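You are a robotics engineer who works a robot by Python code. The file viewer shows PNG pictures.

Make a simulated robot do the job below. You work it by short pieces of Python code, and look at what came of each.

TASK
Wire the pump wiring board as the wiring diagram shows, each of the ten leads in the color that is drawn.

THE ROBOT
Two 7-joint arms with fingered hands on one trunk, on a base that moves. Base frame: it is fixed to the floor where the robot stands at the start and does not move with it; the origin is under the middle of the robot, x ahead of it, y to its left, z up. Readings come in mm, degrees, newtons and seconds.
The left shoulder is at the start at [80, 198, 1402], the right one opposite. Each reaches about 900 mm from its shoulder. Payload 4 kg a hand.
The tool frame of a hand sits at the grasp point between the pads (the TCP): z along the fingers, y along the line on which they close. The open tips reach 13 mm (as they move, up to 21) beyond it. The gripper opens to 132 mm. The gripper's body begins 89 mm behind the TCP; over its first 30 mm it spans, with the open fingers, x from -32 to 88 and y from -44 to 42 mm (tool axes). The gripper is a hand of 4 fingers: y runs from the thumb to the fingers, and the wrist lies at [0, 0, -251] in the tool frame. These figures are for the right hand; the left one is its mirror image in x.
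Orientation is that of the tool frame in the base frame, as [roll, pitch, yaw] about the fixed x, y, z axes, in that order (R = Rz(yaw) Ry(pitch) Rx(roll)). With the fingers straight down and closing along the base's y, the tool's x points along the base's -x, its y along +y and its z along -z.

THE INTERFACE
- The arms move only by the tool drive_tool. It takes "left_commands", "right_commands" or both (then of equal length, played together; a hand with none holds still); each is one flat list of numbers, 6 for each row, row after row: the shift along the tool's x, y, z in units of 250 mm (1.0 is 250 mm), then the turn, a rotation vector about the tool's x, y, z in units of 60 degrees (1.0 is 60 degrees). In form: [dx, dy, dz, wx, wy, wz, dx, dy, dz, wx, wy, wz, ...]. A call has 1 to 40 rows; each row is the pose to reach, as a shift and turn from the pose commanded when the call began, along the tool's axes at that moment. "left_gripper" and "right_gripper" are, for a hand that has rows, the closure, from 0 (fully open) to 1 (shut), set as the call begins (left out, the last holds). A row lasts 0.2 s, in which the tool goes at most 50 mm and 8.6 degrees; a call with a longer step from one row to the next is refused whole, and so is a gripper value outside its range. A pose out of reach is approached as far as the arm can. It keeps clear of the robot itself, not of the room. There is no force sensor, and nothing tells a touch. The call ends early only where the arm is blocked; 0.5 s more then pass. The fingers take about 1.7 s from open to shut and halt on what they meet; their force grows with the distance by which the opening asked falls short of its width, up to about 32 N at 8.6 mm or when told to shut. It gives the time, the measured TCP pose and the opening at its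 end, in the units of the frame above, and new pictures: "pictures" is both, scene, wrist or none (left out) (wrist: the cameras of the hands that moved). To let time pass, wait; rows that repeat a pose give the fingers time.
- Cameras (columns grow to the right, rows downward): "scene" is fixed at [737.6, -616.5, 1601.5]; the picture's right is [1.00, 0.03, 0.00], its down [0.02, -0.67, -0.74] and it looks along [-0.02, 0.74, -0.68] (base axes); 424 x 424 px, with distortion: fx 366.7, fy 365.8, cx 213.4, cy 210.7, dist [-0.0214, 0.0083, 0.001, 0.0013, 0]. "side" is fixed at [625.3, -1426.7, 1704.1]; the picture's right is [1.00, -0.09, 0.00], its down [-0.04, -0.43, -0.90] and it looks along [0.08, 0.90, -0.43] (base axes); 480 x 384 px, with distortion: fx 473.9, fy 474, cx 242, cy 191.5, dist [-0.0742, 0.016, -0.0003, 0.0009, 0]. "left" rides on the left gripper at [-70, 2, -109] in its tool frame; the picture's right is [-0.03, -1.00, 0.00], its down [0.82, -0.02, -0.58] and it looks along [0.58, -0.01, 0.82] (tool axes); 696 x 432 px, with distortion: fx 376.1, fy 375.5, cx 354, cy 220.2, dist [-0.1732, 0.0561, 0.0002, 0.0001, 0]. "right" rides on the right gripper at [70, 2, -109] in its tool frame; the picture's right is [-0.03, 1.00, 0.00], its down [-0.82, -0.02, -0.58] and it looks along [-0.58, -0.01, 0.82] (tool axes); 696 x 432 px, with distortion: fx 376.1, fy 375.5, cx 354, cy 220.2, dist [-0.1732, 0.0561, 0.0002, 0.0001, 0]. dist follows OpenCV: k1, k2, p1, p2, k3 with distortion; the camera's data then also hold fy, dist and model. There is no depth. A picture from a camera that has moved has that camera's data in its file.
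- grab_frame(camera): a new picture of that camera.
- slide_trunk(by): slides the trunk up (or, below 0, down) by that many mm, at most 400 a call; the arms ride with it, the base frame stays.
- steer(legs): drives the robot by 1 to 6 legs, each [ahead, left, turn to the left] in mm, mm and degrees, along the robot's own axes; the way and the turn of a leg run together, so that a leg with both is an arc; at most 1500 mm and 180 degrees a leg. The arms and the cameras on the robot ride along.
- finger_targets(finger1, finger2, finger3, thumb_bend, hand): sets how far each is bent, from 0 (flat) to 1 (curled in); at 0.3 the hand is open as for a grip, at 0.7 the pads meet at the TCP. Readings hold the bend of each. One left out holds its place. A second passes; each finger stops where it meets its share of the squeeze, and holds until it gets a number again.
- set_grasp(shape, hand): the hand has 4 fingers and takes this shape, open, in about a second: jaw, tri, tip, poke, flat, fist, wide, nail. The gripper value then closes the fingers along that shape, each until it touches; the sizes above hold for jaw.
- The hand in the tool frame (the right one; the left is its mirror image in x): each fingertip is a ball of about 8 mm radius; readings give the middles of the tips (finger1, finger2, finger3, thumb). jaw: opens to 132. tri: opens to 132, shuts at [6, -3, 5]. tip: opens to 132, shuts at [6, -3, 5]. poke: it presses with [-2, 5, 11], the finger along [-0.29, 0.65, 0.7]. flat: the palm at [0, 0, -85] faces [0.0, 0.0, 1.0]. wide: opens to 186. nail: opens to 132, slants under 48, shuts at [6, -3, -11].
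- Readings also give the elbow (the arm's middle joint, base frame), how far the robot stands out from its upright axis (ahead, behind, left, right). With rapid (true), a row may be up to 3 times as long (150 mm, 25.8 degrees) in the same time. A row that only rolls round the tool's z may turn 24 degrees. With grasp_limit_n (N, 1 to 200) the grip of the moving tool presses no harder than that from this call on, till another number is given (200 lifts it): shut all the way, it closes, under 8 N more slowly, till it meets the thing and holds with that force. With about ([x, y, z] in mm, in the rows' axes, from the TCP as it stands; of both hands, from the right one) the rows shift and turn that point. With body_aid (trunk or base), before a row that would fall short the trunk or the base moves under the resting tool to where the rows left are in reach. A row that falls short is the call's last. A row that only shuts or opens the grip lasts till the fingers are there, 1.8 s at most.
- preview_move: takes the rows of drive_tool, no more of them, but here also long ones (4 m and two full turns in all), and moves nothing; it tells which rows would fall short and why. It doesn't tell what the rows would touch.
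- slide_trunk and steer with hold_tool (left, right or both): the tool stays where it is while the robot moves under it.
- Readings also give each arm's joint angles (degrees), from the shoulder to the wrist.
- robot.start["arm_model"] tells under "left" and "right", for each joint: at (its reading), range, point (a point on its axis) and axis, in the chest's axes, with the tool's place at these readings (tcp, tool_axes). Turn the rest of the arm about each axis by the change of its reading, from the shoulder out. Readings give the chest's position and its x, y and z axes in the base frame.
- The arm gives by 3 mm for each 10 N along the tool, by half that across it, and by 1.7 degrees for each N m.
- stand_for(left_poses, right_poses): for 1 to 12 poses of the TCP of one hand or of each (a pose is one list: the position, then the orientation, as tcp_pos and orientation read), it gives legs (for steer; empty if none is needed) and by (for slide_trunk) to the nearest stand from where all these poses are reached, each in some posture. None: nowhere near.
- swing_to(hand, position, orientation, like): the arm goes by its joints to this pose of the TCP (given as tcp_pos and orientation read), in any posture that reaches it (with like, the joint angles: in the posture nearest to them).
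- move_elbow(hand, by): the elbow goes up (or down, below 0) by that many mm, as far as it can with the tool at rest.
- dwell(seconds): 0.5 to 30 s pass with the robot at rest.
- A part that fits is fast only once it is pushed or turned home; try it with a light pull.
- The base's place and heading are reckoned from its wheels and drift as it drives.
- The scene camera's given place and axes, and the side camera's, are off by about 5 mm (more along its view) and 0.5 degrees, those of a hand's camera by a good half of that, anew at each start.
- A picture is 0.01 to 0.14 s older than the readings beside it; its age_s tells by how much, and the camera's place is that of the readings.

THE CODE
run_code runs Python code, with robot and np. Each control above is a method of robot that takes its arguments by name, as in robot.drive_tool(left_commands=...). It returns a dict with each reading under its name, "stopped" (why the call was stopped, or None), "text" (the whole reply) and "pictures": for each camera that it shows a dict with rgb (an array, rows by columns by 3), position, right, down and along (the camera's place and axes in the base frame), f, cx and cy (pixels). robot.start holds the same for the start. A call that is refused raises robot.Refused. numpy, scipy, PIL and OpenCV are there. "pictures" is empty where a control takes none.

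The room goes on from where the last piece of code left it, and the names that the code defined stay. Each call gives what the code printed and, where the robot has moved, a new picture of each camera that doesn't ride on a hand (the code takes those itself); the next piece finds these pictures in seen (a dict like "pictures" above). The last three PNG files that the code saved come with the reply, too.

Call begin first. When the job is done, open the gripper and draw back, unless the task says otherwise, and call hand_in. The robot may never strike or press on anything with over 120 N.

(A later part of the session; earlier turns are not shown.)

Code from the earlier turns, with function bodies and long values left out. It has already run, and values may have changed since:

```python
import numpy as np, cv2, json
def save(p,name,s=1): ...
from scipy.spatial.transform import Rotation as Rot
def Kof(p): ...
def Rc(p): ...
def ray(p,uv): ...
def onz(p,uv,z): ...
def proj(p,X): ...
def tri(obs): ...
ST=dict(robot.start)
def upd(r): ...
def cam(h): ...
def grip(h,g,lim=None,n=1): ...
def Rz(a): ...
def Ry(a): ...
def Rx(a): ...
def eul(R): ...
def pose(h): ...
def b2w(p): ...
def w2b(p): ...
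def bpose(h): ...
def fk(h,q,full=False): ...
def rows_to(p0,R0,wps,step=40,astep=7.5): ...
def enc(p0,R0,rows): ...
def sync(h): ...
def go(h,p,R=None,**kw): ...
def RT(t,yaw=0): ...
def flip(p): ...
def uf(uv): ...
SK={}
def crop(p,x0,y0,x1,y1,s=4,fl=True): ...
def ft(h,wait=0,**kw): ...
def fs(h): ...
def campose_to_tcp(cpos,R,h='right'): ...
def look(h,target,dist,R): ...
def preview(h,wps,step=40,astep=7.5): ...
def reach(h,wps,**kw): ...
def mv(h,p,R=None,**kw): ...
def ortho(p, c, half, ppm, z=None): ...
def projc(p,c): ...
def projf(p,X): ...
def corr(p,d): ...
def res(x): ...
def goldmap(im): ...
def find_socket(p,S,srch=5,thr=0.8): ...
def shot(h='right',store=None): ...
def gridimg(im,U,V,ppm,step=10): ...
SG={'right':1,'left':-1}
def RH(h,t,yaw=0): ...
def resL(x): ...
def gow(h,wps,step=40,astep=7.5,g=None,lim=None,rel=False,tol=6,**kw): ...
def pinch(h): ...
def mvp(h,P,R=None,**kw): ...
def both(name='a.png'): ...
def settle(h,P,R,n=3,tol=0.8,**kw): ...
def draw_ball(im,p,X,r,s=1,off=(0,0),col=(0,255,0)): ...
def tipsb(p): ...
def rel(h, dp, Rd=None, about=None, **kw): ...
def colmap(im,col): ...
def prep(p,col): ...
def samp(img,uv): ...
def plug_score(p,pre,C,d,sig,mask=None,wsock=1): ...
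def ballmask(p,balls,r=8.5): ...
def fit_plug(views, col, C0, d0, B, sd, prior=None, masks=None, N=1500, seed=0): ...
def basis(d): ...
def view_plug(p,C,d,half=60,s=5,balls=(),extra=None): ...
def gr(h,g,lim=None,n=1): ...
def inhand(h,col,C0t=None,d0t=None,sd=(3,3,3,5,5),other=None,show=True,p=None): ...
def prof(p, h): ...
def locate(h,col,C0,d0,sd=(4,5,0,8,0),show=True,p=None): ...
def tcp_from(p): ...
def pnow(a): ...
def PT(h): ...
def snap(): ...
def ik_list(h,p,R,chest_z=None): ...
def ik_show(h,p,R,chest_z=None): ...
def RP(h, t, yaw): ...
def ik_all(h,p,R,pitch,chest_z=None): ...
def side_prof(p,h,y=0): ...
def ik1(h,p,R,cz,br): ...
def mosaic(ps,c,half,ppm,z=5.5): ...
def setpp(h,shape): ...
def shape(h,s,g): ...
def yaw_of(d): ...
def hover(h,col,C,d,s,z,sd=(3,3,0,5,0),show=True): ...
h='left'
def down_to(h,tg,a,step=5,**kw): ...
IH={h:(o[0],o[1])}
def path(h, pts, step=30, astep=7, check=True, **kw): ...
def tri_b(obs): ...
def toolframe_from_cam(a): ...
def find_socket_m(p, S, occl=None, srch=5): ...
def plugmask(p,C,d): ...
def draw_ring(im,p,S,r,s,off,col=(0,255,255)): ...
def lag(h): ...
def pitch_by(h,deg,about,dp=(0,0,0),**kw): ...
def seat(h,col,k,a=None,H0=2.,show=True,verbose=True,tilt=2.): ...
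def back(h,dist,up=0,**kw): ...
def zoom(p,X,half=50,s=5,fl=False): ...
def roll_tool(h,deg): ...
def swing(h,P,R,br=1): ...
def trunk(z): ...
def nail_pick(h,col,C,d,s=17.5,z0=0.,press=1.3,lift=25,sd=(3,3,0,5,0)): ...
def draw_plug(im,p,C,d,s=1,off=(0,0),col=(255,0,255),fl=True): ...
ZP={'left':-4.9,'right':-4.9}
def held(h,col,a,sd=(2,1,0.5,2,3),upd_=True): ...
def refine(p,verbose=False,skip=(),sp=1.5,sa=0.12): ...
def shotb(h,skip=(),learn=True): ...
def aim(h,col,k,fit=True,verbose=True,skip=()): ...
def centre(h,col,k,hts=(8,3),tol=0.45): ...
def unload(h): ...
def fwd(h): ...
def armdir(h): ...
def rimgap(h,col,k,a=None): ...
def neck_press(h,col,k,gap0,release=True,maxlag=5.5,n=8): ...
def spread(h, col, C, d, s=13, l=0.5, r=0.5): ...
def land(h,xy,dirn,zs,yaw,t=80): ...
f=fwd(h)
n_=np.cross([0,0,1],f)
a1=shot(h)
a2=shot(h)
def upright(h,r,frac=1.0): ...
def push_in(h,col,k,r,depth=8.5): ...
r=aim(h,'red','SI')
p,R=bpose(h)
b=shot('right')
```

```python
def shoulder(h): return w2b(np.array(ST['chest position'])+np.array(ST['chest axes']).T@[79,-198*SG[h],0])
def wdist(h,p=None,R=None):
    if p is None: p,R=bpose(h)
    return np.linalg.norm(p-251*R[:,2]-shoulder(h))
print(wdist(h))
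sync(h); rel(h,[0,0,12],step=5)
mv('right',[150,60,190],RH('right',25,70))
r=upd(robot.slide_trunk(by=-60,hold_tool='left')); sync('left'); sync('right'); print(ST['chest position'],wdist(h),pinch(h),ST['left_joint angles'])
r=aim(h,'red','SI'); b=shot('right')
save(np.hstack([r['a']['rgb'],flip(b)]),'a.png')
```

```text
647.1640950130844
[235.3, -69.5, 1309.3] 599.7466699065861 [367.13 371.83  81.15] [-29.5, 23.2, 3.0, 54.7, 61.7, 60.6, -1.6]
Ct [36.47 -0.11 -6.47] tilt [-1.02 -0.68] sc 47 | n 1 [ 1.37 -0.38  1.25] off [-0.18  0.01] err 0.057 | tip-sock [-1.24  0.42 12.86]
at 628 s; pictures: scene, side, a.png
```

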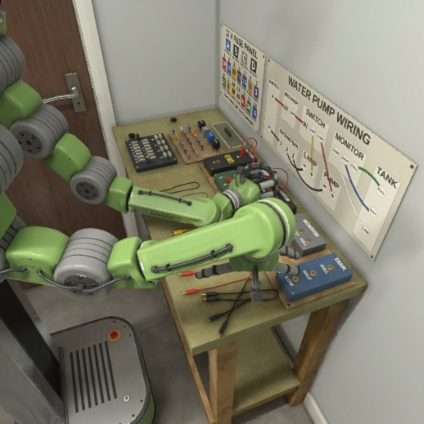

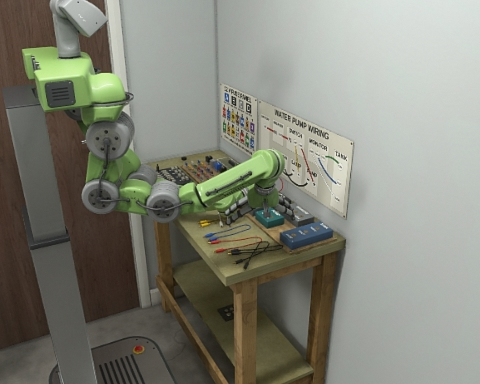

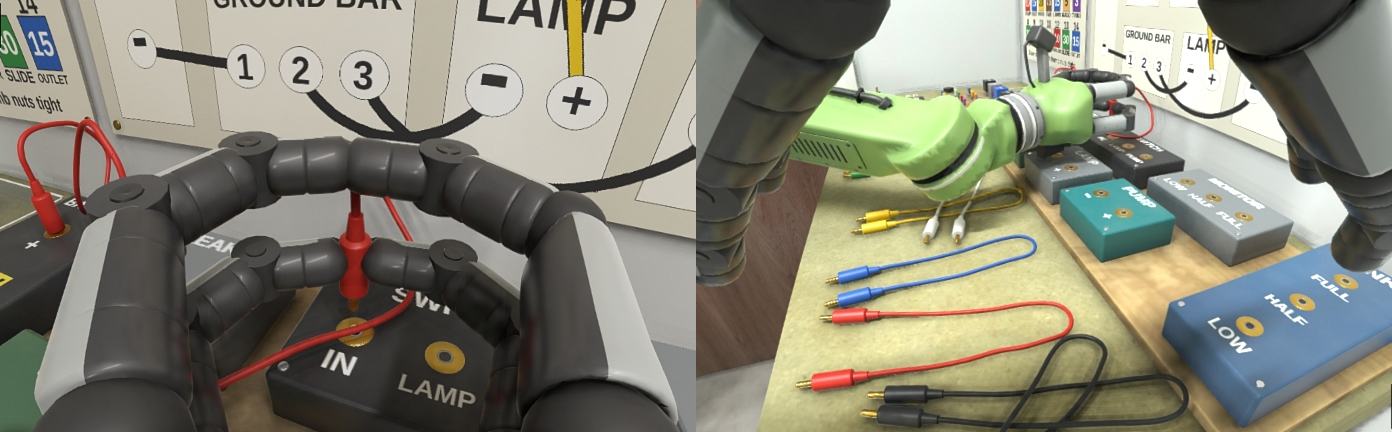

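```python
print(path(h,[([369,373,86],90,2)],step=10),ST['left_joint angles'],wdist(h))
r=aim(h,'red','SI')
save(np.hstack([r['a']['rgb'],cv2.resize(r['im'],None,fx=432/520,fy=432/520)]),'a.png')
```

```text
True [-21.3, 9.2, 11.0, 68.8, 80.6, 27.6, -4.3] 551.8851253128023
Ct [36.54 -0.02 -6.63] tilt [-5.36 -0.35] sc 47 | n 2 [ 1.78 -1.88  0.69] off [-0.18 -0.18] err 0.066 | tip-sock [-0.93  0.6  16.42]
at 629 s; pictures: scene, side, a.png
```

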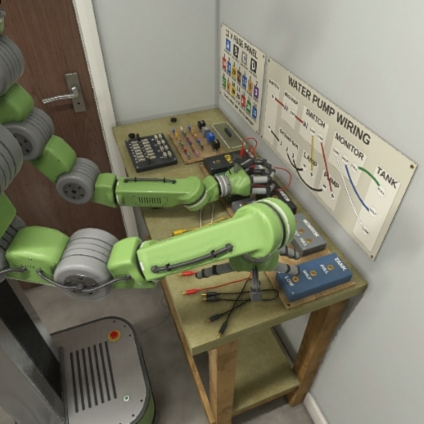

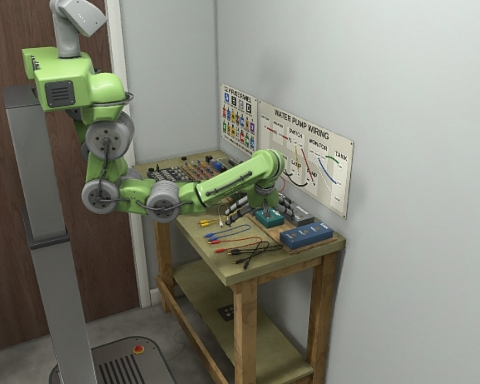

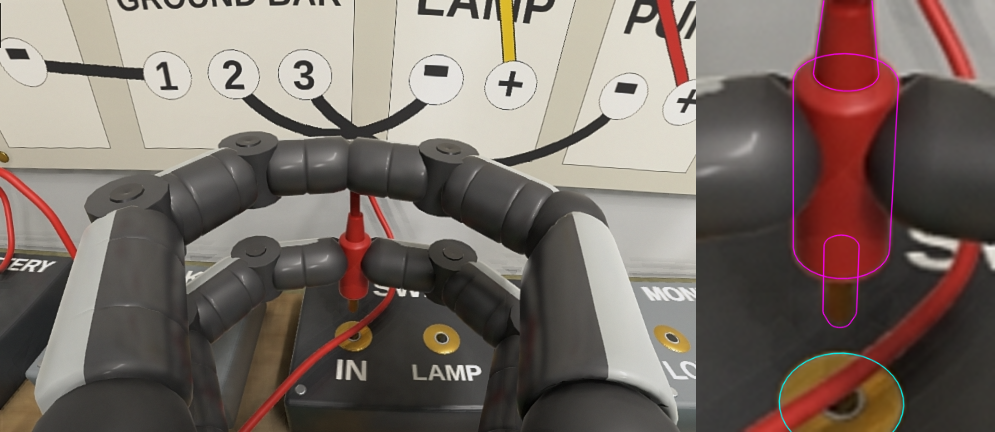

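```python
upright(h,r,0.3)
r=aim(h,'red','SI'); rel(h,r['S']+[0,0,7]-r['tip'],step=4); r=aim(h,'red','SI'); rel(h,r['S']+[0,0,3]-r['tip'],step=4); r=aim(h,'red','SI')
H=push_in(h,'red','SI',r)
```

```text
Ct [36.53 -0.03 -6.64] tilt [-3.92 -0.43] sc 47 | n 2 [ 1.11 -0.35  0.86] off [-0.2  -0.25] err 0.069 | tip-sock [-0.43  0.69 16.58]
Ct [36.54 -0.04 -6.65] tilt [-3.85 -0.51] sc 47 | n 2 [ 1.35 -0.75  0.94] off [-0.17 -0.25] err 0.063 | tip-sock [-0.44 -0.61  7.06]
Ct [36.56  0.04 -6.63] tilt [-3.68 -0.34] sc 46 | n 1 [ 1.36 -0.74  0.95] off [2.57 0.43] err 0.072 | tip-sock [-0.72  0.05  4.5 ]
lag [0.93 0.33 4.02] tip-sock [-0.76 -0.13 -2.15] [ 0.35 -0.05 -6.58] H 6.5
at 634 s; pictures: scene, side, push.png
```

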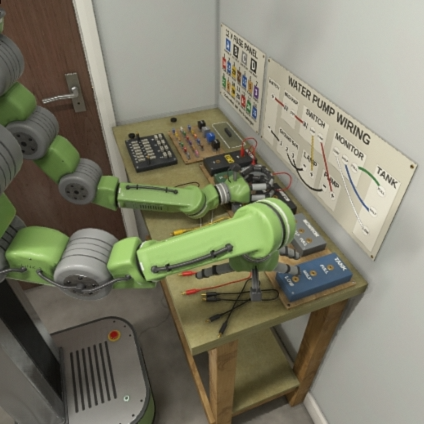

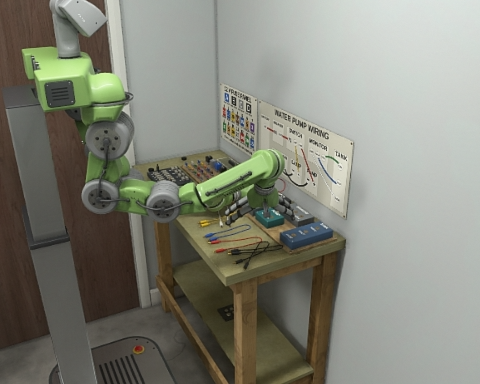

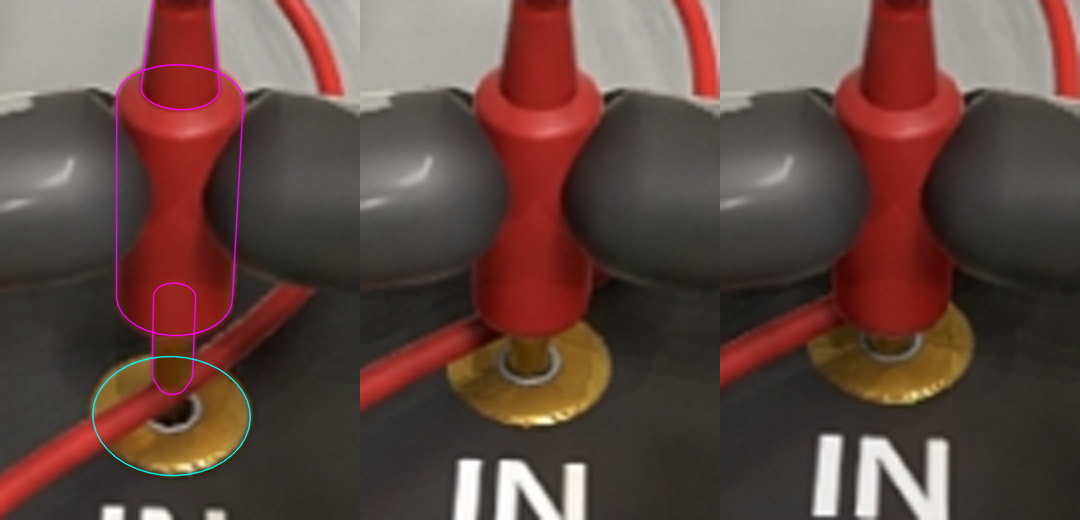

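```python
def release(h):
    unload(h); gr(h,0.85,lim=200); upd(robot.dwell(seconds=0.5))
release(h)
rel(h,[0,0,15],step=6); a1=shot(h); back(h,35,5,step=8); a2=shot(h)
path(h,[([335,372,115],65,2)],step=12); a3=shot(h); b=shot('right')
X=SK['SI']+[0,0,10]
save(np.hstack([zoom(a1,X,45,4),zoom(a2,X,45,4),zoom(a3,X,45,4),zoom(b,X,30,6,True)]),'a.png')
```

```text
at 641 s; pictures: scene, side, a.png
```

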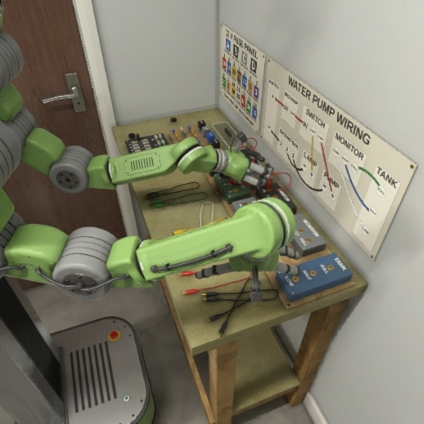

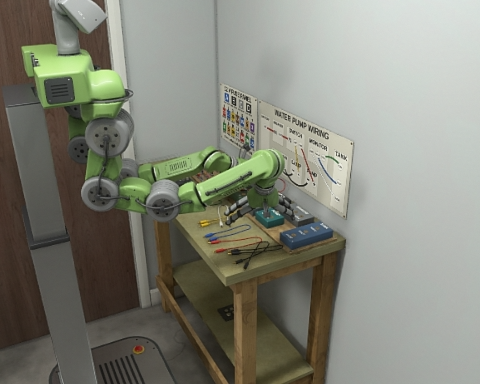

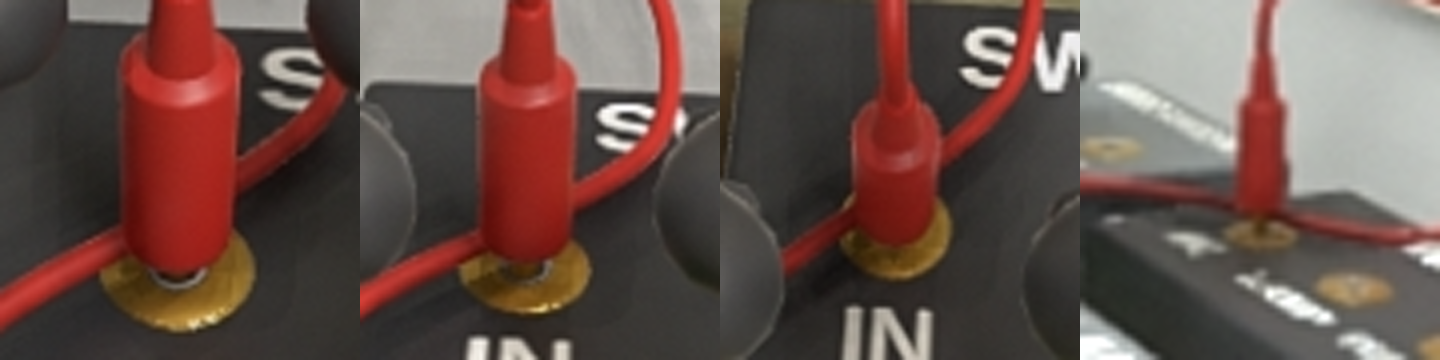

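```python
print(path(h,[([280,390,150],45,15),([270,440,125],10,-10)],step=20),ST['left_joint angles'],wdist(h))
a=shotb(h,learn=False); save(gridimg(*ortho(a,[300,440,45.5],(65,85),5),5),'a.png')
```

```text
True [-8.4, 15.0, 60.0, 35.1, 136.5, 124.5, -134.4] 524.6835015079802
at 643 s; pictures: scene, side, a.png
```

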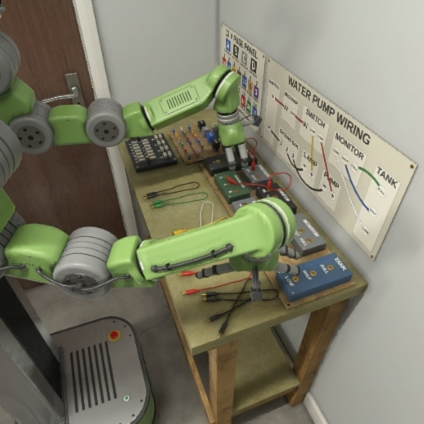

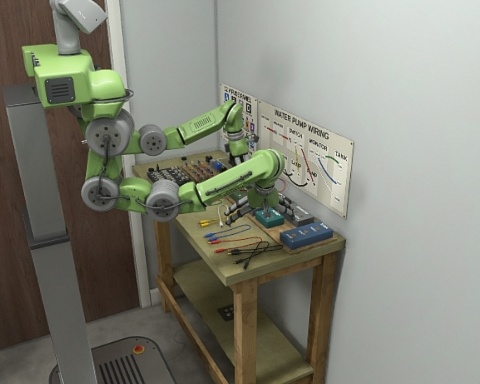

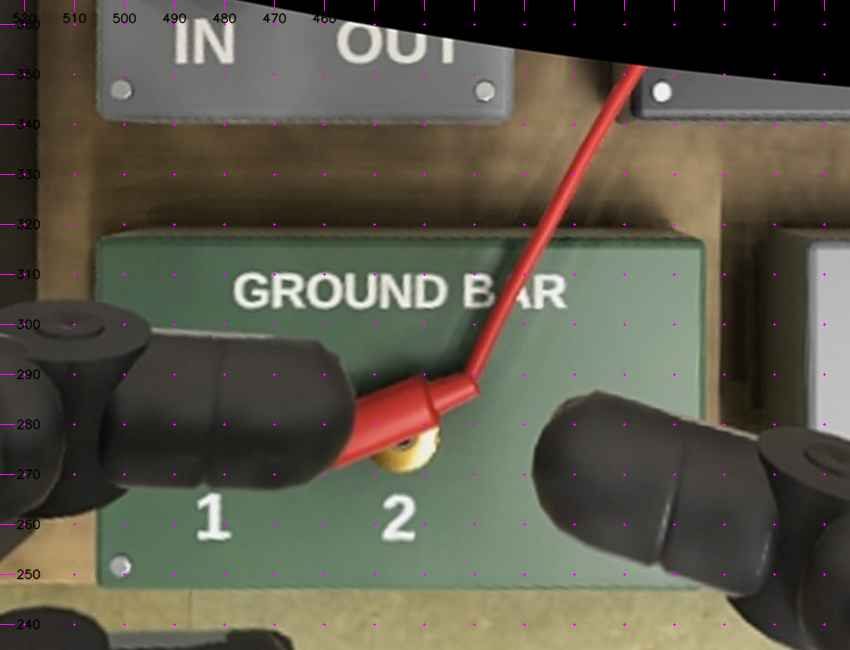

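```python
def ikp(h,P,t,yaw,cz=None,br=1):
    R=RP(h,t,yaw); p=np.array(P,float)-R@PT(h); L=ik_list(h,p,R,cz)[br]
    return 'none' if not L else 'pit %d..%d j5 %d..%d j6 %d..%d j7 %d..%d'%(L[0][0],L[-1][0],L[0][1][4],L[-1][1][4],L[0][1][5],L[-1][1][5],L[0][1][6],L[-1][1][6])
for cz in (1310,1360,1400,1425):
    for yaw in(-50,-67): print(cz,yaw,ikp(h,[283,445,50],0,yaw,cz),'|',ikp(h,[283,445,66],0,yaw,cz))
```

```text
1310 -50 pit 0..15 j5 144..131 j6 109..132 j7 -165..-179 | pit 0..15 j5 144..131 j6 109..132 j7 -165..-179
1310 -67 pit 0..15 j5 144..131 j6 109..132 j7 177..164 | pit 0..15 j5 144..131 j6 109..132 j7 177..164
1360 -50 pit -5..5 j5 148..141 j6 102..116 j7 -162..-169 | pit -5..5 j5 148..141 j6 102..116 j7 -162..-169
1360 -67 pit -5..5 j5 148..141 j6 102..116 j7 -179..173 | pit -5..10 j5 148..136 j6 102..124 j7 -179..169
1400 -50 pit -15..-5 j5 153..148 j6 89..102 j7 -156..-162 | pit -10..0 j5 151..144 j6 95..109 j7 -159..-165
1400 -67 pit -10..0 j5 151..144 j6 95..109 j7 -176..177 | pit -10..0 j5 151..144 j6 95..109 j7 -176..177
1425 -50 pit -20..-10 j5 156..151 j6 82..95 j7 -154..-159 | pit -15..-5 j5 153..148 j6 89..102 j7 -156..-162
1425 -67 pit -15..-10 j5 153..151 j6 89..95 j7 -173..-176 | pit -15..-5 j5 153..148 j6 89..102 j7 -173..-179
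at 643 s; pictures: none, as the robot has not moved
```

```python
YL=[-180,180]
def hover(h,col,C,d,s,z,sd=(3,3,0,5,0),show=True):
    C=np.array(C,float);d=np.array(d,float);d/=np.linalg.norm(d); tg=C-s*d; tg[2]=z
    if not mvp(h,tg,RP(h,0,np.clip(yaw_of(d),*YL))): raise RuntimeError('hover')
    return locate(h,col,C,d,sd,show)
def nail_pick(h,col,C,d,s=16.5,z0=0.,press=1.3,lift=25,sd=(3,3,0,5,0),minscore=44):
    C=np.array(C,float); C[2]=z0+5.5
    C,d,a=hover(h,col,C,d,s,z0+26,sd)
    e=(np.clip(yaw_of(d),*YL)-yaw_of(-bpose(h)[1][:,0]*SG[h])+180)%360-180
    if abs(e)>3 or np.linalg.norm((C-s*d-pinch(h))[:2])>5: C,d,a=hover(h,col,C,d,s,z0+26)
    if LS[0]<minscore: raise RuntimeError('plug not found well')
    tg=C-s*d; tg[2]=z0+9.8-press
    down_to(h,tg,a); print('down',pinch(h),'target',tg)
    gr(h,1.0,lim=5); upd(robot.dwell(seconds=0.7))
    rel(h,[0,0,lift],step=7); gr(h,1.0,lim=20); upd(robot.dwell(seconds=0.5))
    ft(h,0.5,finger1=0.52,thumb_bend=0.52); fs(h)
    IH[h]=(np.array([-(18+s)*SG[h],0,-5.5]),np.array([-1.*SG[h],0,0]))
    a=shot(h); C,d,sc_,Ct,dt=held(h,col,a,sd=(2.5,1,0.7,3,5)); print('held',Ct,np.degrees(dt[1:]),'score %.0f'%sc_)
    save(np.hstack([LS[1],view_plug(a,C,d,75,3)]),'loc.png')
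LS=[0,None]
def locate(h,col,C0,d0,sd=(4,5,0,8,0),show=True,p=None):
    a=p or shot(h); tb=tipsb(a)
    C,d,s=fit_plug([a],col,C0,d0,basis(d0),sd,masks=[ballmask(a,tb)],N=900)
    print('plug',C,'yaw %.0f'%yaw_of(d),'score %.1f'%s); LS[0]=s; LS[1]=view_plug(a,C,d,75,3)
    if show: save(LS[1],'loc.png')
    return C,d,a
trunk(1400); gr(h,0.83)
YL[:]=[-54,180]
path(h,[([283,445,100],0,-50)])
nail_pick(h,'red',[275.5,461,45],[-0.38,0.92,0],z0=39.8,press=0.8,lift=22)
YL[:]=[-180,180]
```

```text
chest 1397.8
plug [275.22 463.06  45.3 ] yaw -68 score 55.0
down [281.99 446.43  48.  ] target [281.29 447.72  48.8 ]
[0.58, 0.73, 0.73, 0.42] [[-18.1, 28.2, 0.9], [17.5, 10.6, -10.5], [17.8, -10.6, -11.0], [-18.5, -27.0, -1.7]] 40.8
held [34.93  0.48 -6.58] [-0.27 -5.53] score 50
at 655 s; pictures: scene, side, loc.png
```

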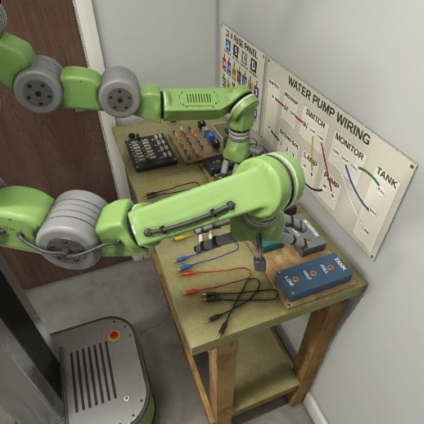

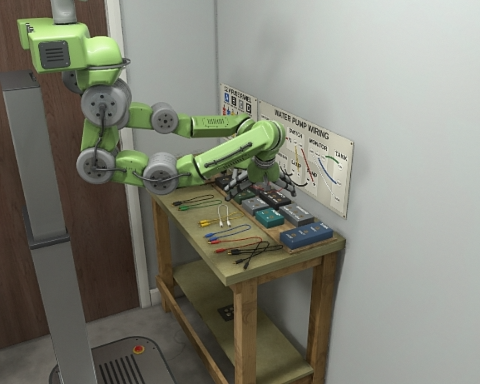

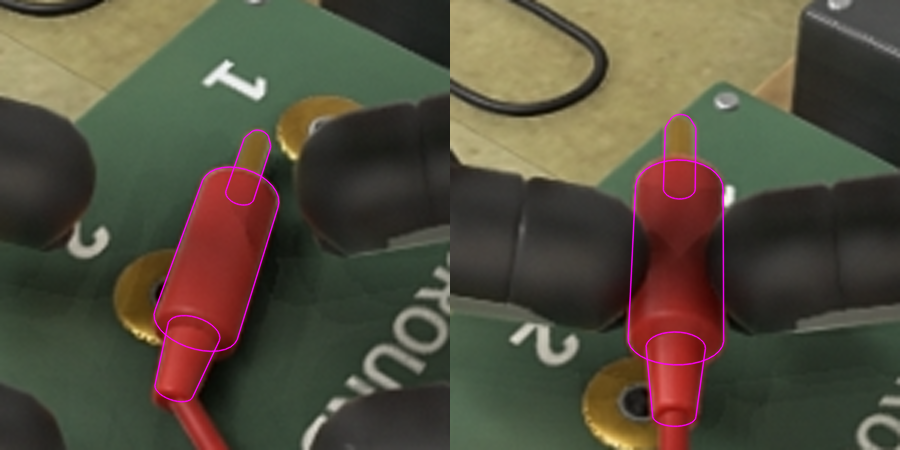

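```python
print(path(h,[([290,450,85],10,-15),([315,455,95],30,20)],step=12))
r=upd(robot.slide_trunk(by=-70,hold_tool='left')); sync('right'); print(ST['chest position'],pinch(h))
print(path(h,[([330,450,105],65,25),([350,446,95],90,20)],step=12),ST['left_joint angles'],wdist(h))
a=shot(h); b=shot('right'); save(np.hstack([a['rgb'],crop(b,270,40,502,256,2)]),'a.png')
```

```text
True
[235.4, -66.3, 1336.1] [314.61 456.18  94.96]
True [-21.9, 7.7, 14.3, 62.9, 71.3, 49.8, -5.4] 560.8341676651706
at 662 s; pictures: scene, side, a.png
```

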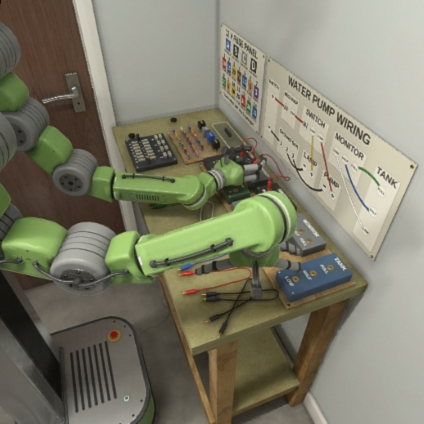

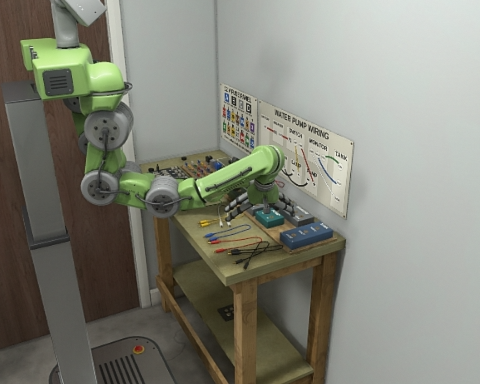

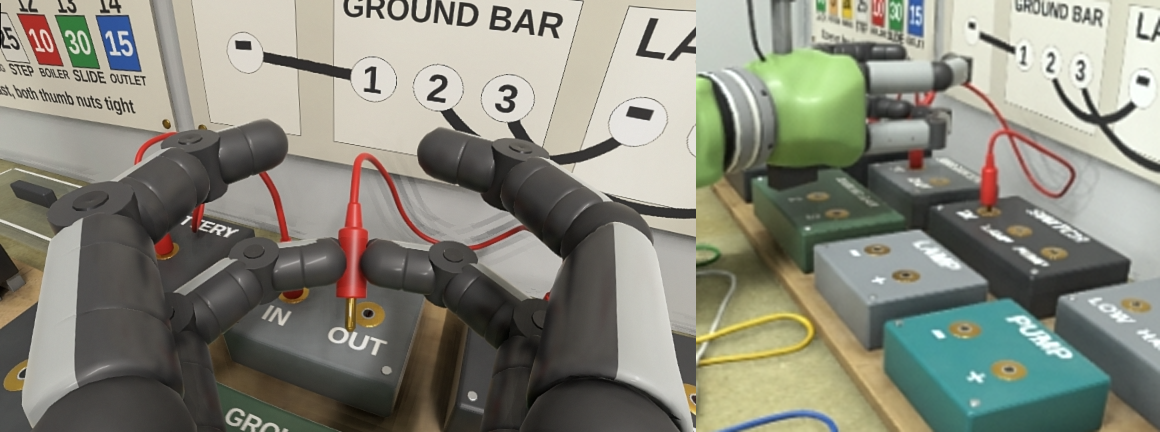

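```python
def held(h,col,a,sd=(2,1,0.5,2,3),upd_=True,tp=4):
    pp,RR=toolframe_from_cam(a); Ct,dt=IH[h]; tb=pp+a['tips']@RR.T
    B=np.vstack([RR.T,RR[:,1],np.cross(RR[:,1],RR@dt)])
    def prior(C,d):
        c=(C-pp)@RR; e=d@RR; zp=c[:,2]+e[:,2]*(-18*SG[h]-c[:,0])/e[:,0]
        return (zp-ZP[h])**2/(2*(0.25 if tp<10 else 1.)**2)+(np.degrees(e[:,2]-dt[2])/tp)**2/2
    C,d,s=fit_plug([a],col,pp+RR@Ct,RR@dt,B,sd,prior=prior,masks=[ballmask(a,tb,8.2)],N=700)
    Ct2,dt2=RR.T@(C-pp),RR.T@d
    if upd_: IH[h]=(Ct2,dt2)
    return C,d,s,Ct2,dt2
fs(h)
a=shotb(h); IH[h]=(np.array([31.,0,-14]),np.array([0.82,0,-0.57]))
C,d,s,Ct,dt=held(h,'red',a,sd=(3,1,3,3,10),tp=15); print(Ct,dt,np.degrees(np.arcsin(dt[2])),s,'tip',C+12*d)
save(view_plug(a,C,d,80,4),'a.png')
```

```text
[0.58, 0.74, 0.74, 0.42] [[-18.1, 28.2, 0.9], [17.1, 9.8, -11.7], [17.7, -10.0, -12.2], [-18.5, -27.0, -1.7]] 40.8
[ 28.64   1.03 -17.81] [ 0.64  0.02 -0.77] -50.142419997548814 53.98060362003296 tip [334.66 440.34  77.06]
at 662 s; pictures: a.png
```

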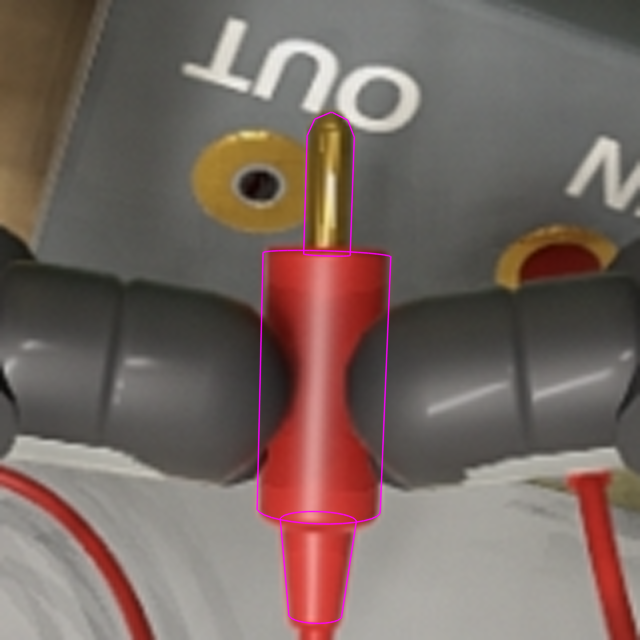

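```python
print(path(h,[([305,447,80],60,5),([288,447,58],45,0),([288,447,52.5],45,0)],step=10))
a1=shot(h)
gr(h,0.84,lim=200); upd(robot.dwell(seconds=0.7))
rel(h,[-5,0,30],step=8)
print(path(h,[([285,447,95],5,0)],step=15),wdist(h))
a=shotb(h,learn=False); save(np.hstack([cv2.resize(a1['rgb'],None,fx=520/432,fy=520/432),gridimg(*ortho(a,[290,445,45.5],(65,75),4),4)]),'a.png')
```

```text
True
True 571.9828540246068
at 669 s; pictures: scene, side, a.png
```

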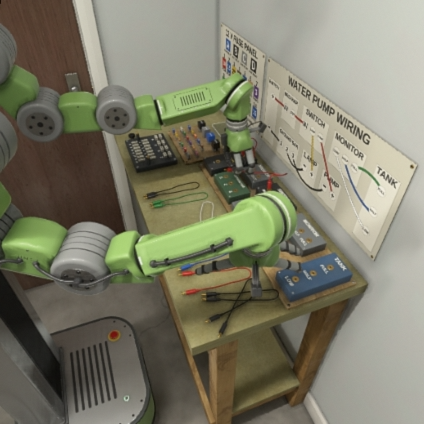

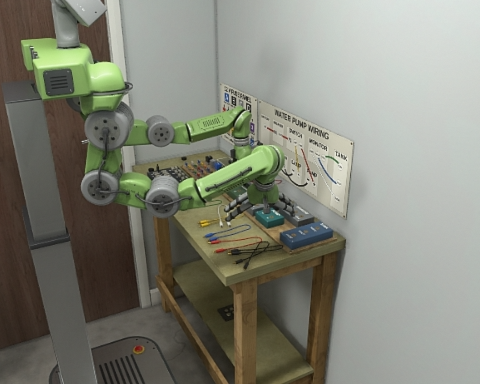

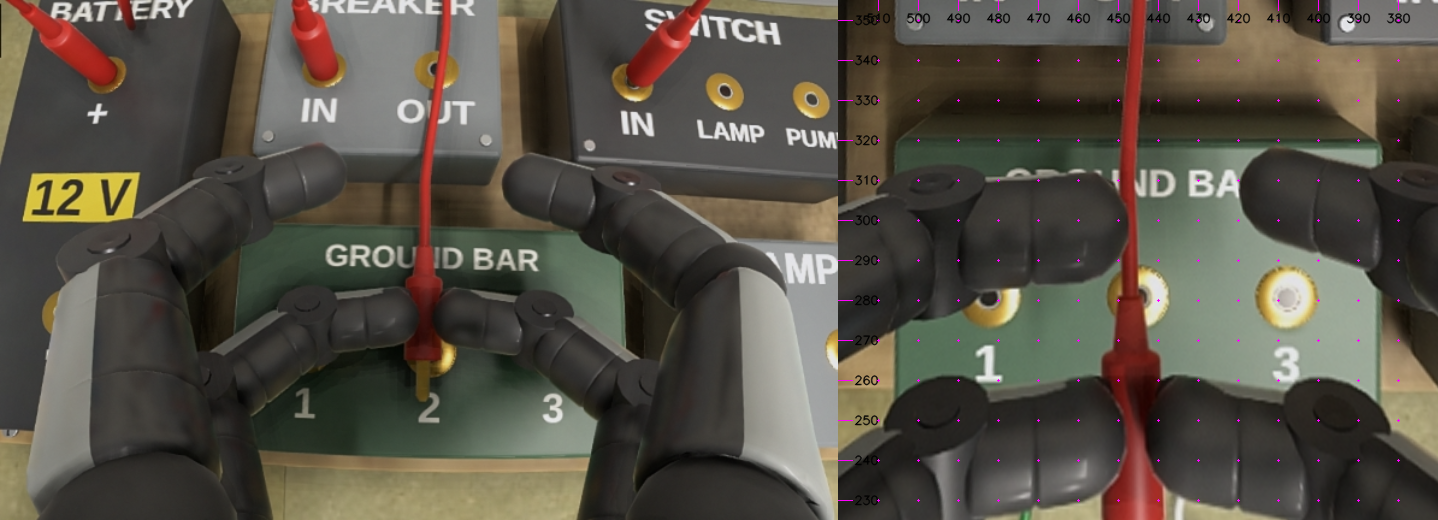

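```python
fs(h); print(ST['left_shape'],pinch(h))
save(a['rgb'],'a.png',1.5)
```

```text
[0.75, 0.74, 0.74, 0.44] [[-17.9, 8.6, -14.1], [18.0, 8.5, -12.3], [17.6, -10.0, -11.4], [-18.3, -26.0, -1.1]] 8.7
nail [286.5  447.    95.25]
at 669 s; pictures: a.png
```

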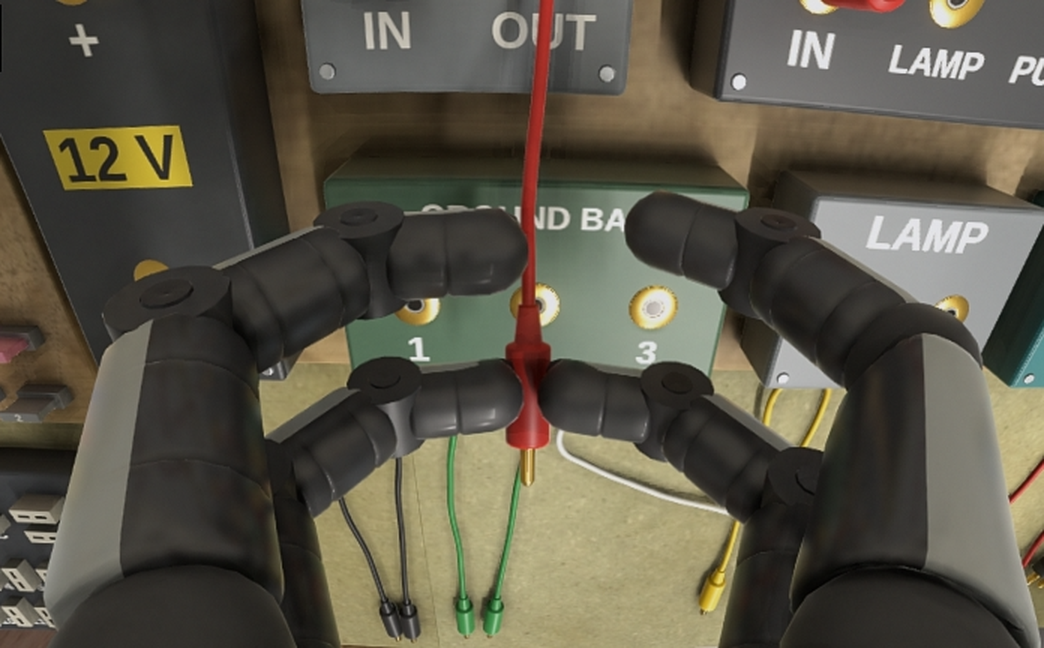

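```python
gr(h,1.0,lim=6); upd(robot.dwell(seconds=1)); fs(h)
print(path(h,[([282,447,60],0,0),([282,447,51],0,0)],step=6))
gr(h,0.83,lim=200); upd(robot.dwell(seconds=0.7)); fs(h)
rel(h,[0,0,16],step=6)
def nail_pick(h,col,C,d,s=14.,z0=0.,press=1.3,lift=25,sd=(3,3,0,5,0),minscore=44,lim=22):
    C=np.array(C,float); C[2]=z0+5.5
    C,d,a=hover(h,col,C,d,s,z0+26,sd)
    e=(np.clip(yaw_of(d),*YL)-yaw_of(-bpose(h)[1][:,0]*SG[h])+180)%360-180
    if abs(e)>3 or np.linalg.norm((C-s*d-pinch(h))[:2])>5: C,d,a=hover(h,col,C,d,s,z0+26)
    if LS[0]<minscore: raise RuntimeError('plug not found well')
    tg=C-s*d; tg[2]=z0+9.8-press
    down_to(h,tg,a); print('down',pinch(h),'target',tg)
    gr(h,1.0,lim=5); upd(robot.dwell(seconds=0.7))
    rel(h,[0,0,lift],step=7); gr(h,1.0,lim=lim); upd(robot.dwell(seconds=0.5)); fs(h)
    IH[h]=(np.array([-(18+s)*SG[h],0,-5.5]),np.array([-1.*SG[h],0,0]))
    a=shot(h); C,d,sc_,Ct,dt=held(h,col,a,sd=(2.5,1,0.7,3,5),tp=6); print('held',Ct,np.degrees(dt[1:]),'score %.0f'%sc_)
    save(np.hstack([LS[1],view_plug(a,C,d,75,3)]),'loc.png')
C,d,a=locate(h,'red',[266,447,45.3],[-1,0,0],sd=(5,6,0,12,0)); save(a['rgb'],'a.png')
```

```text
[0.76, 0.76, 0.75, 0.86] [[-18.0, 4.7, -10.7], [17.6, 5.3, -12.3], [18.2, -7.7, -12.1], [-17.8, -6.7, -11.1]] 0.0
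True
[0.69, 0.68, 0.69, 0.53] [[-17.5, 19.2, -11.4], [17.7, 18.3, -10.2], [18.6, -18.6, -10.7], [-17.5, -18.5, -11.4]] 23.4
plug [271.78 450.5   45.3 ] yaw 17 score 55.9
at 679 s; pictures: scene, side, loc.png, a.png
```

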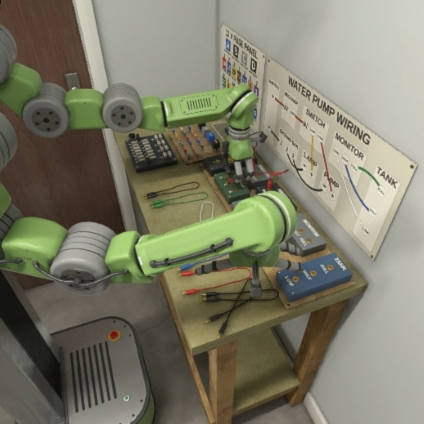

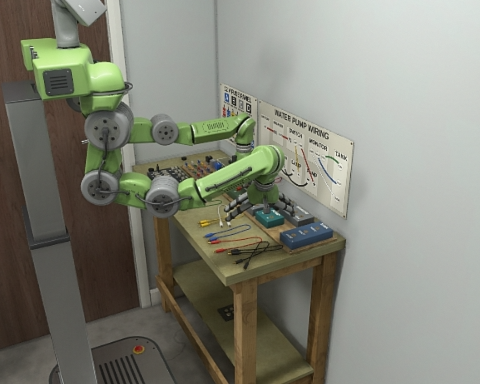

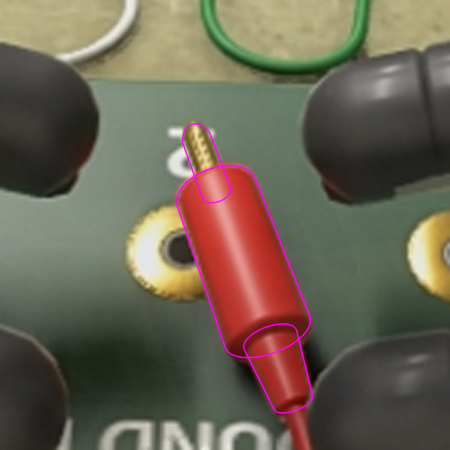

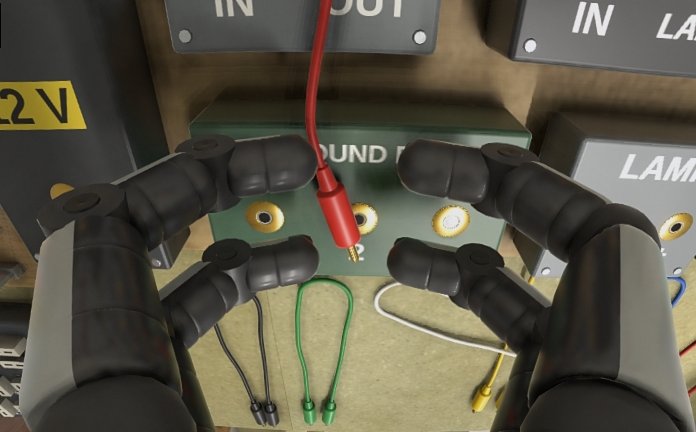

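```python
nail_pick(h,'red',C,d,z0=39.8,press=0.8,lift=22)
print(path(h,[([305,452,90],30,22),([325,450,100],65,22),([352,446,92],90,18)],step=12),ST['left_joint angles'],wdist(h))
r=aim(h,'red','KO')
save(np.hstack([r['a']['rgb'],cv2.resize(r['im'],None,fx=432/520,fy=432/520)]),'a.png')
```

```text
plug [270.58 450.5   45.3 ] yaw 17 score 58.4
down [283.58 454.6   48.53] target [284.  454.5  48.8]
[0.76, 0.74, 0.74, 0.61] [[-18.2, 3.8, -9.3], [17.8, 9.1, -11.9], [17.9, -10.2, -11.1], [-18.9, -7.8, -10.4]] 0.0
held [32.29 -0.06 -6.77] [ 0.68 -7.2 ] score 51
True [-21.2, 5.7, 17.8, 60.8, 70.7, 47.0, -3.2] 559.4017630224754
Ct [31.72  0.11 -6.52] tilt [-6.29 -1.73] sc 52 | n 1 [ 1.36 -0.74  0.95] off [0.02 0.1 ] err 0.005 | tip-sock [-18.96   0.3   28.58]
at 689 s; pictures: scene, side, loc.png, a.png
```

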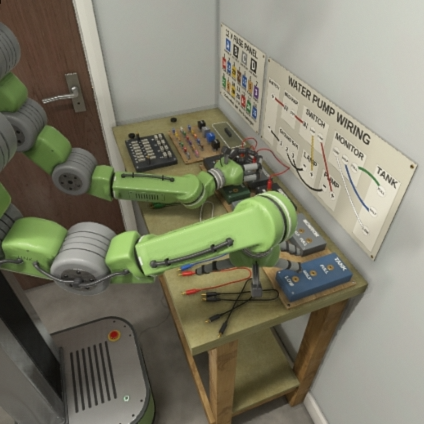

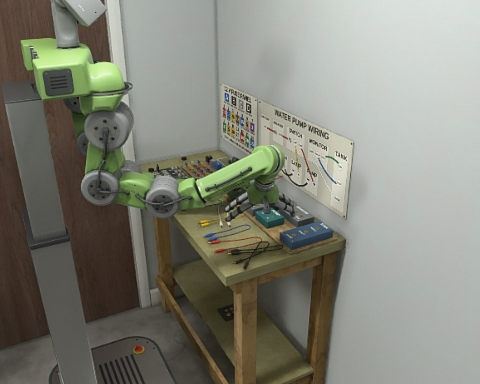

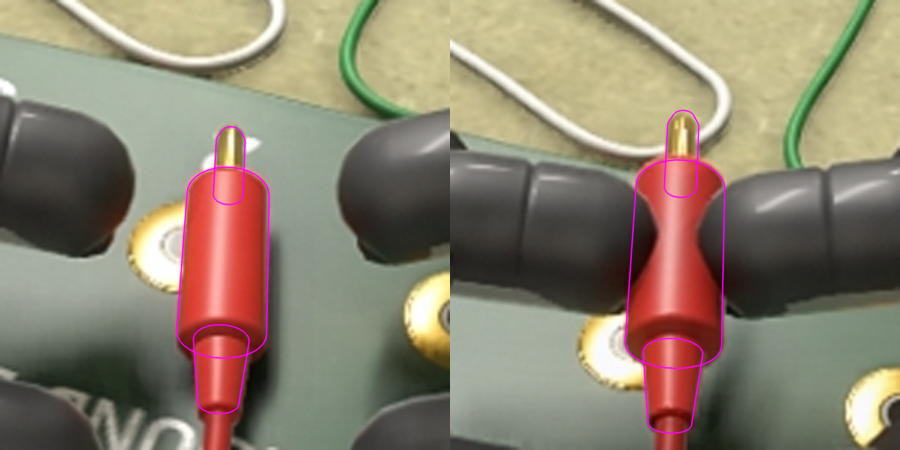

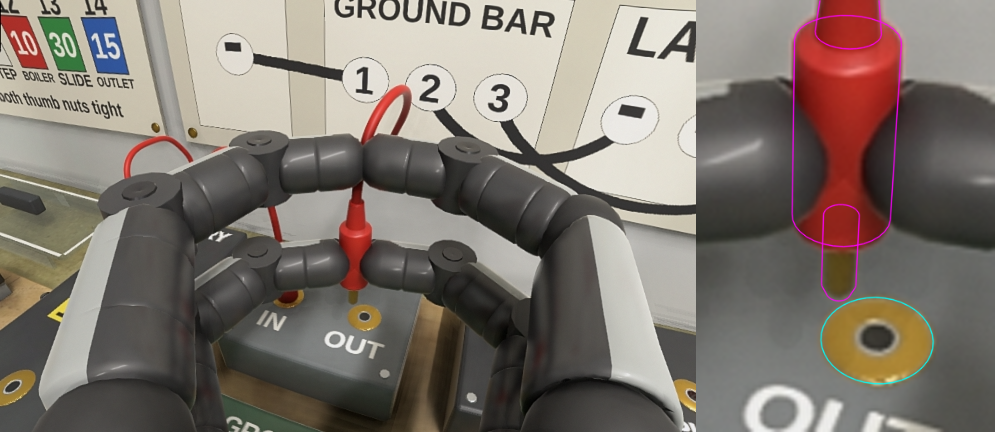

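```python
h='left'
r=aim(h,'red','KO'); upright(h,r,0.3); r=aim(h,'red','KO')
rel(h,[*(r['S']-r['tip'])[:2],0],step=8); r=aim(h,'red','KO')
rel(h,r['S']+[0,0,7]-r['tip'],step=8); r=aim(h,'red','KO')
print(bpose(h), wdist(h), lag(h))
save(r['a']['rgb'],'w.png',1.5); save(np.hstack([r['im'],r['raw']]),'aim.png')
```

```text
Ct [31.73  0.11 -6.5 ] tilt [-6.32 -1.69] sc 52 | n 1 [ 1.36 -0.74  0.95] off [-0.61 -0.83] err 0.007 | tip-sock [-19.81   0.44  29.11]
Ct [31.74  0.11 -6.52] tilt [-4.51 -0.99] sc 52 | n 1 [ 1.36 -0.74  0.95] off [2.13 0.66] err 0.009 | tip-sock [-20.68   1.12  28.29]
Ct [31.73  0.13 -6.54] tilt [-4.57 -0.98] sc 54 | n 1 [ 1.36 -0.74  0.95] off [0.89 0.86] err 0.007 | tip-sock [ 0.32 -0.37 29.08]
Ct [31.72  0.18 -6.65] tilt [-4.96 -0.91] sc 53 | n 1 [ 1.36 -0.74  0.95] off [ 0.63 -0.46] err 0.008 | tip-sock [0.44 0.39 6.5 ]
(array([381.57, 446.94,  90.2 ]), array([[ 0.04, -0.31,  0.95],
       [ 0.01,  0.95,  0.31],
       [-1.  ,  0.  ,  0.04]])) 595.4100568052261 (array([ 0.29, -1.25,  1.97]), array([ 0.23, -0.28,  0.  ]))
at 691 s; pictures: scene, side, w.png, aim.png
```

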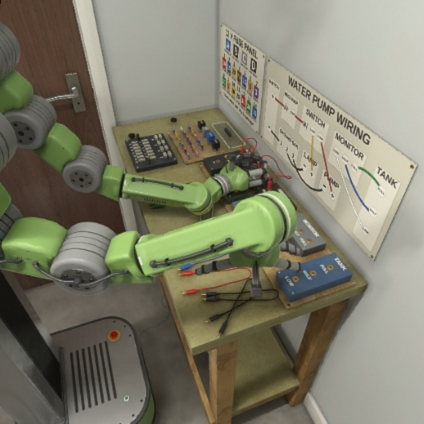

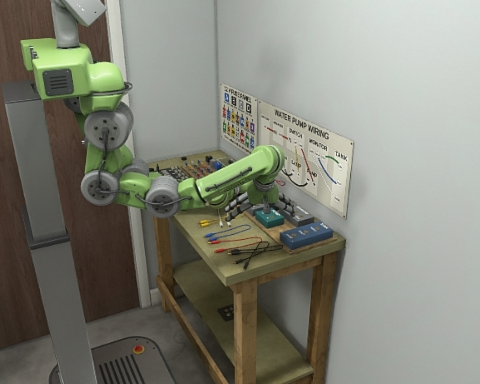

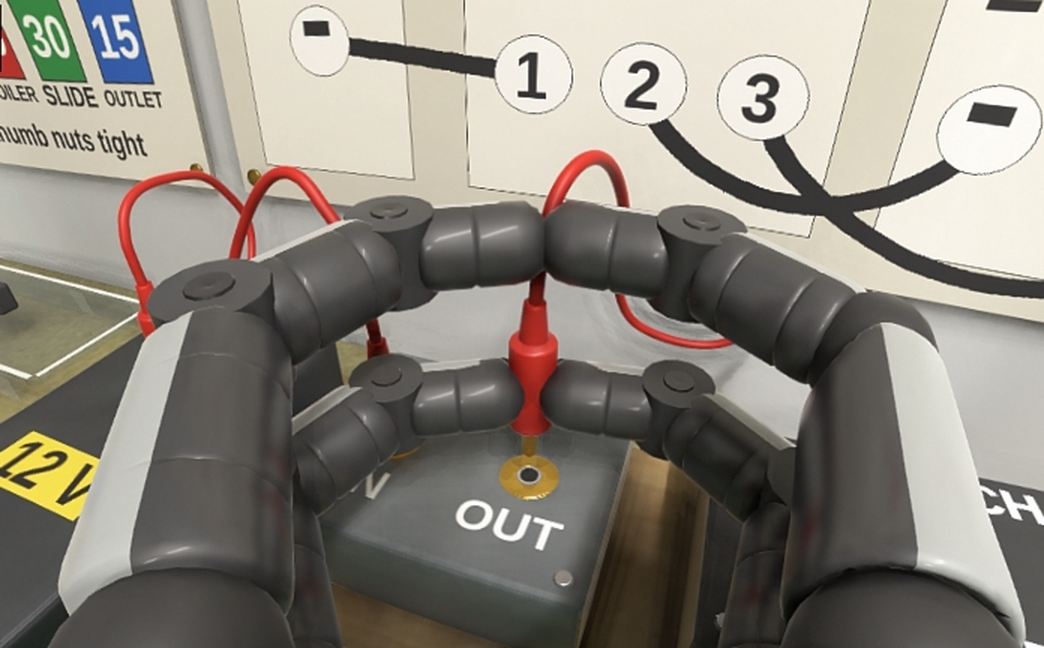

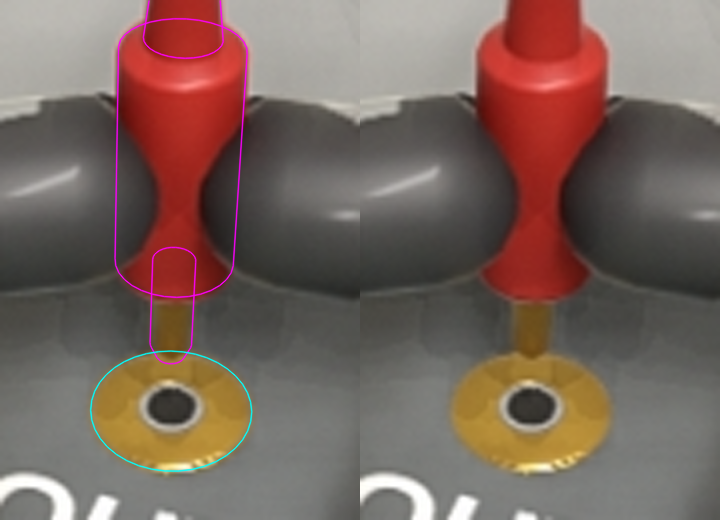

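```python
rel(h,r['S']+[0,0,3]-r['tip'],step=4); r=aim(h,'red','KO')
H=push_in(h,'red','KO',r)
print(bpose(h), wdist(h), lag(h))
```

```text
Ct [31.7  0.2 -6.6] tilt [-4.82 -0.87] sc 53 | n 1 [ 1.36 -0.74  0.95] off [ 0.06 -0.26] err 0.005 | tip-sock [0.04 0.15 2.81]
lag [0.48 0.   4.5 ] tip-sock [ 0.09 -1.06 -2.01] [-0.14 -0.15 -4.97] H 7.4
(array([379.8 , 447.91,  77.9 ]), array([[ 0.04, -0.31,  0.95],
       [ 0.01,  0.95,  0.31],
       [-1.  , -0.  ,  0.04]])) 602.0420248518087 (array([0.48, 0.  , 4.5 ]), array([ 0.11, -0.22,  0.2 ]))
at 695 s; pictures: scene, side, push.png
```

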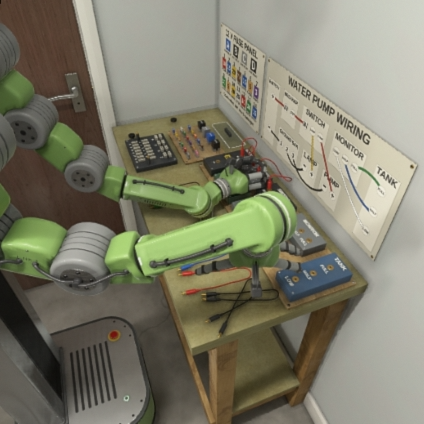

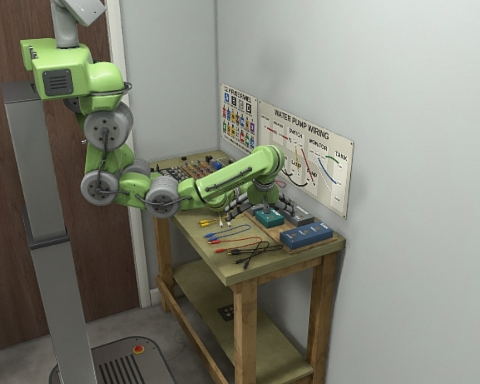

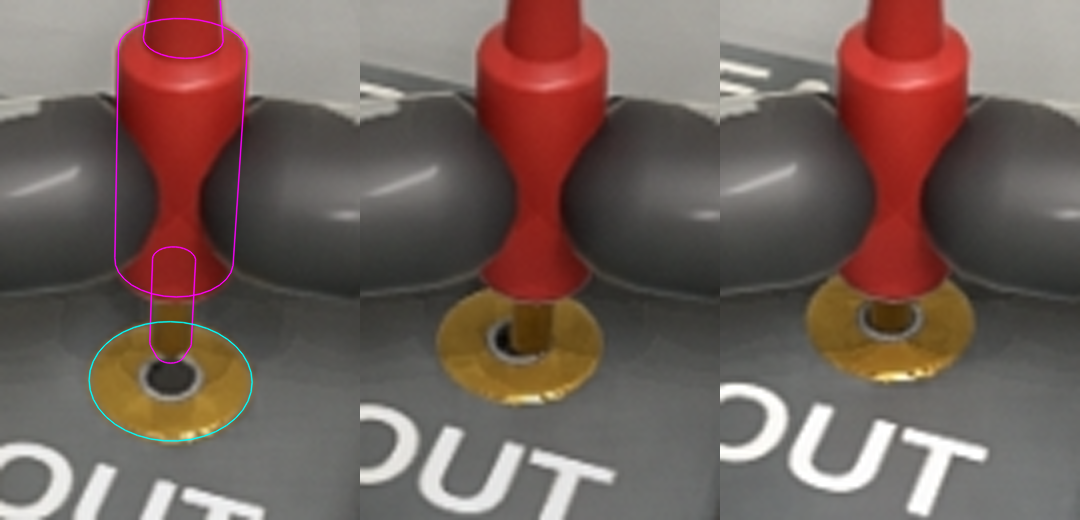

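```python
release(h)
H,im=rimgap(h,'red','KO'); print('H',H)
a=shot(h); save(a['rgb'],'w.png',1.5)
if H<9: H=neck_press(h,'red','KO',H)
```

```text
H 3.828519646347469
press KO 9.1 7.0(0,3) 6.7(0,5) 5.2(1,5) 6.0(1,5) 5.9(3,6) 5.6(0,7) 4.5(2,7) 5.1(2,7)
after release H 5.7
at 710 s; pictures: scene, side, w.png, press.png
```

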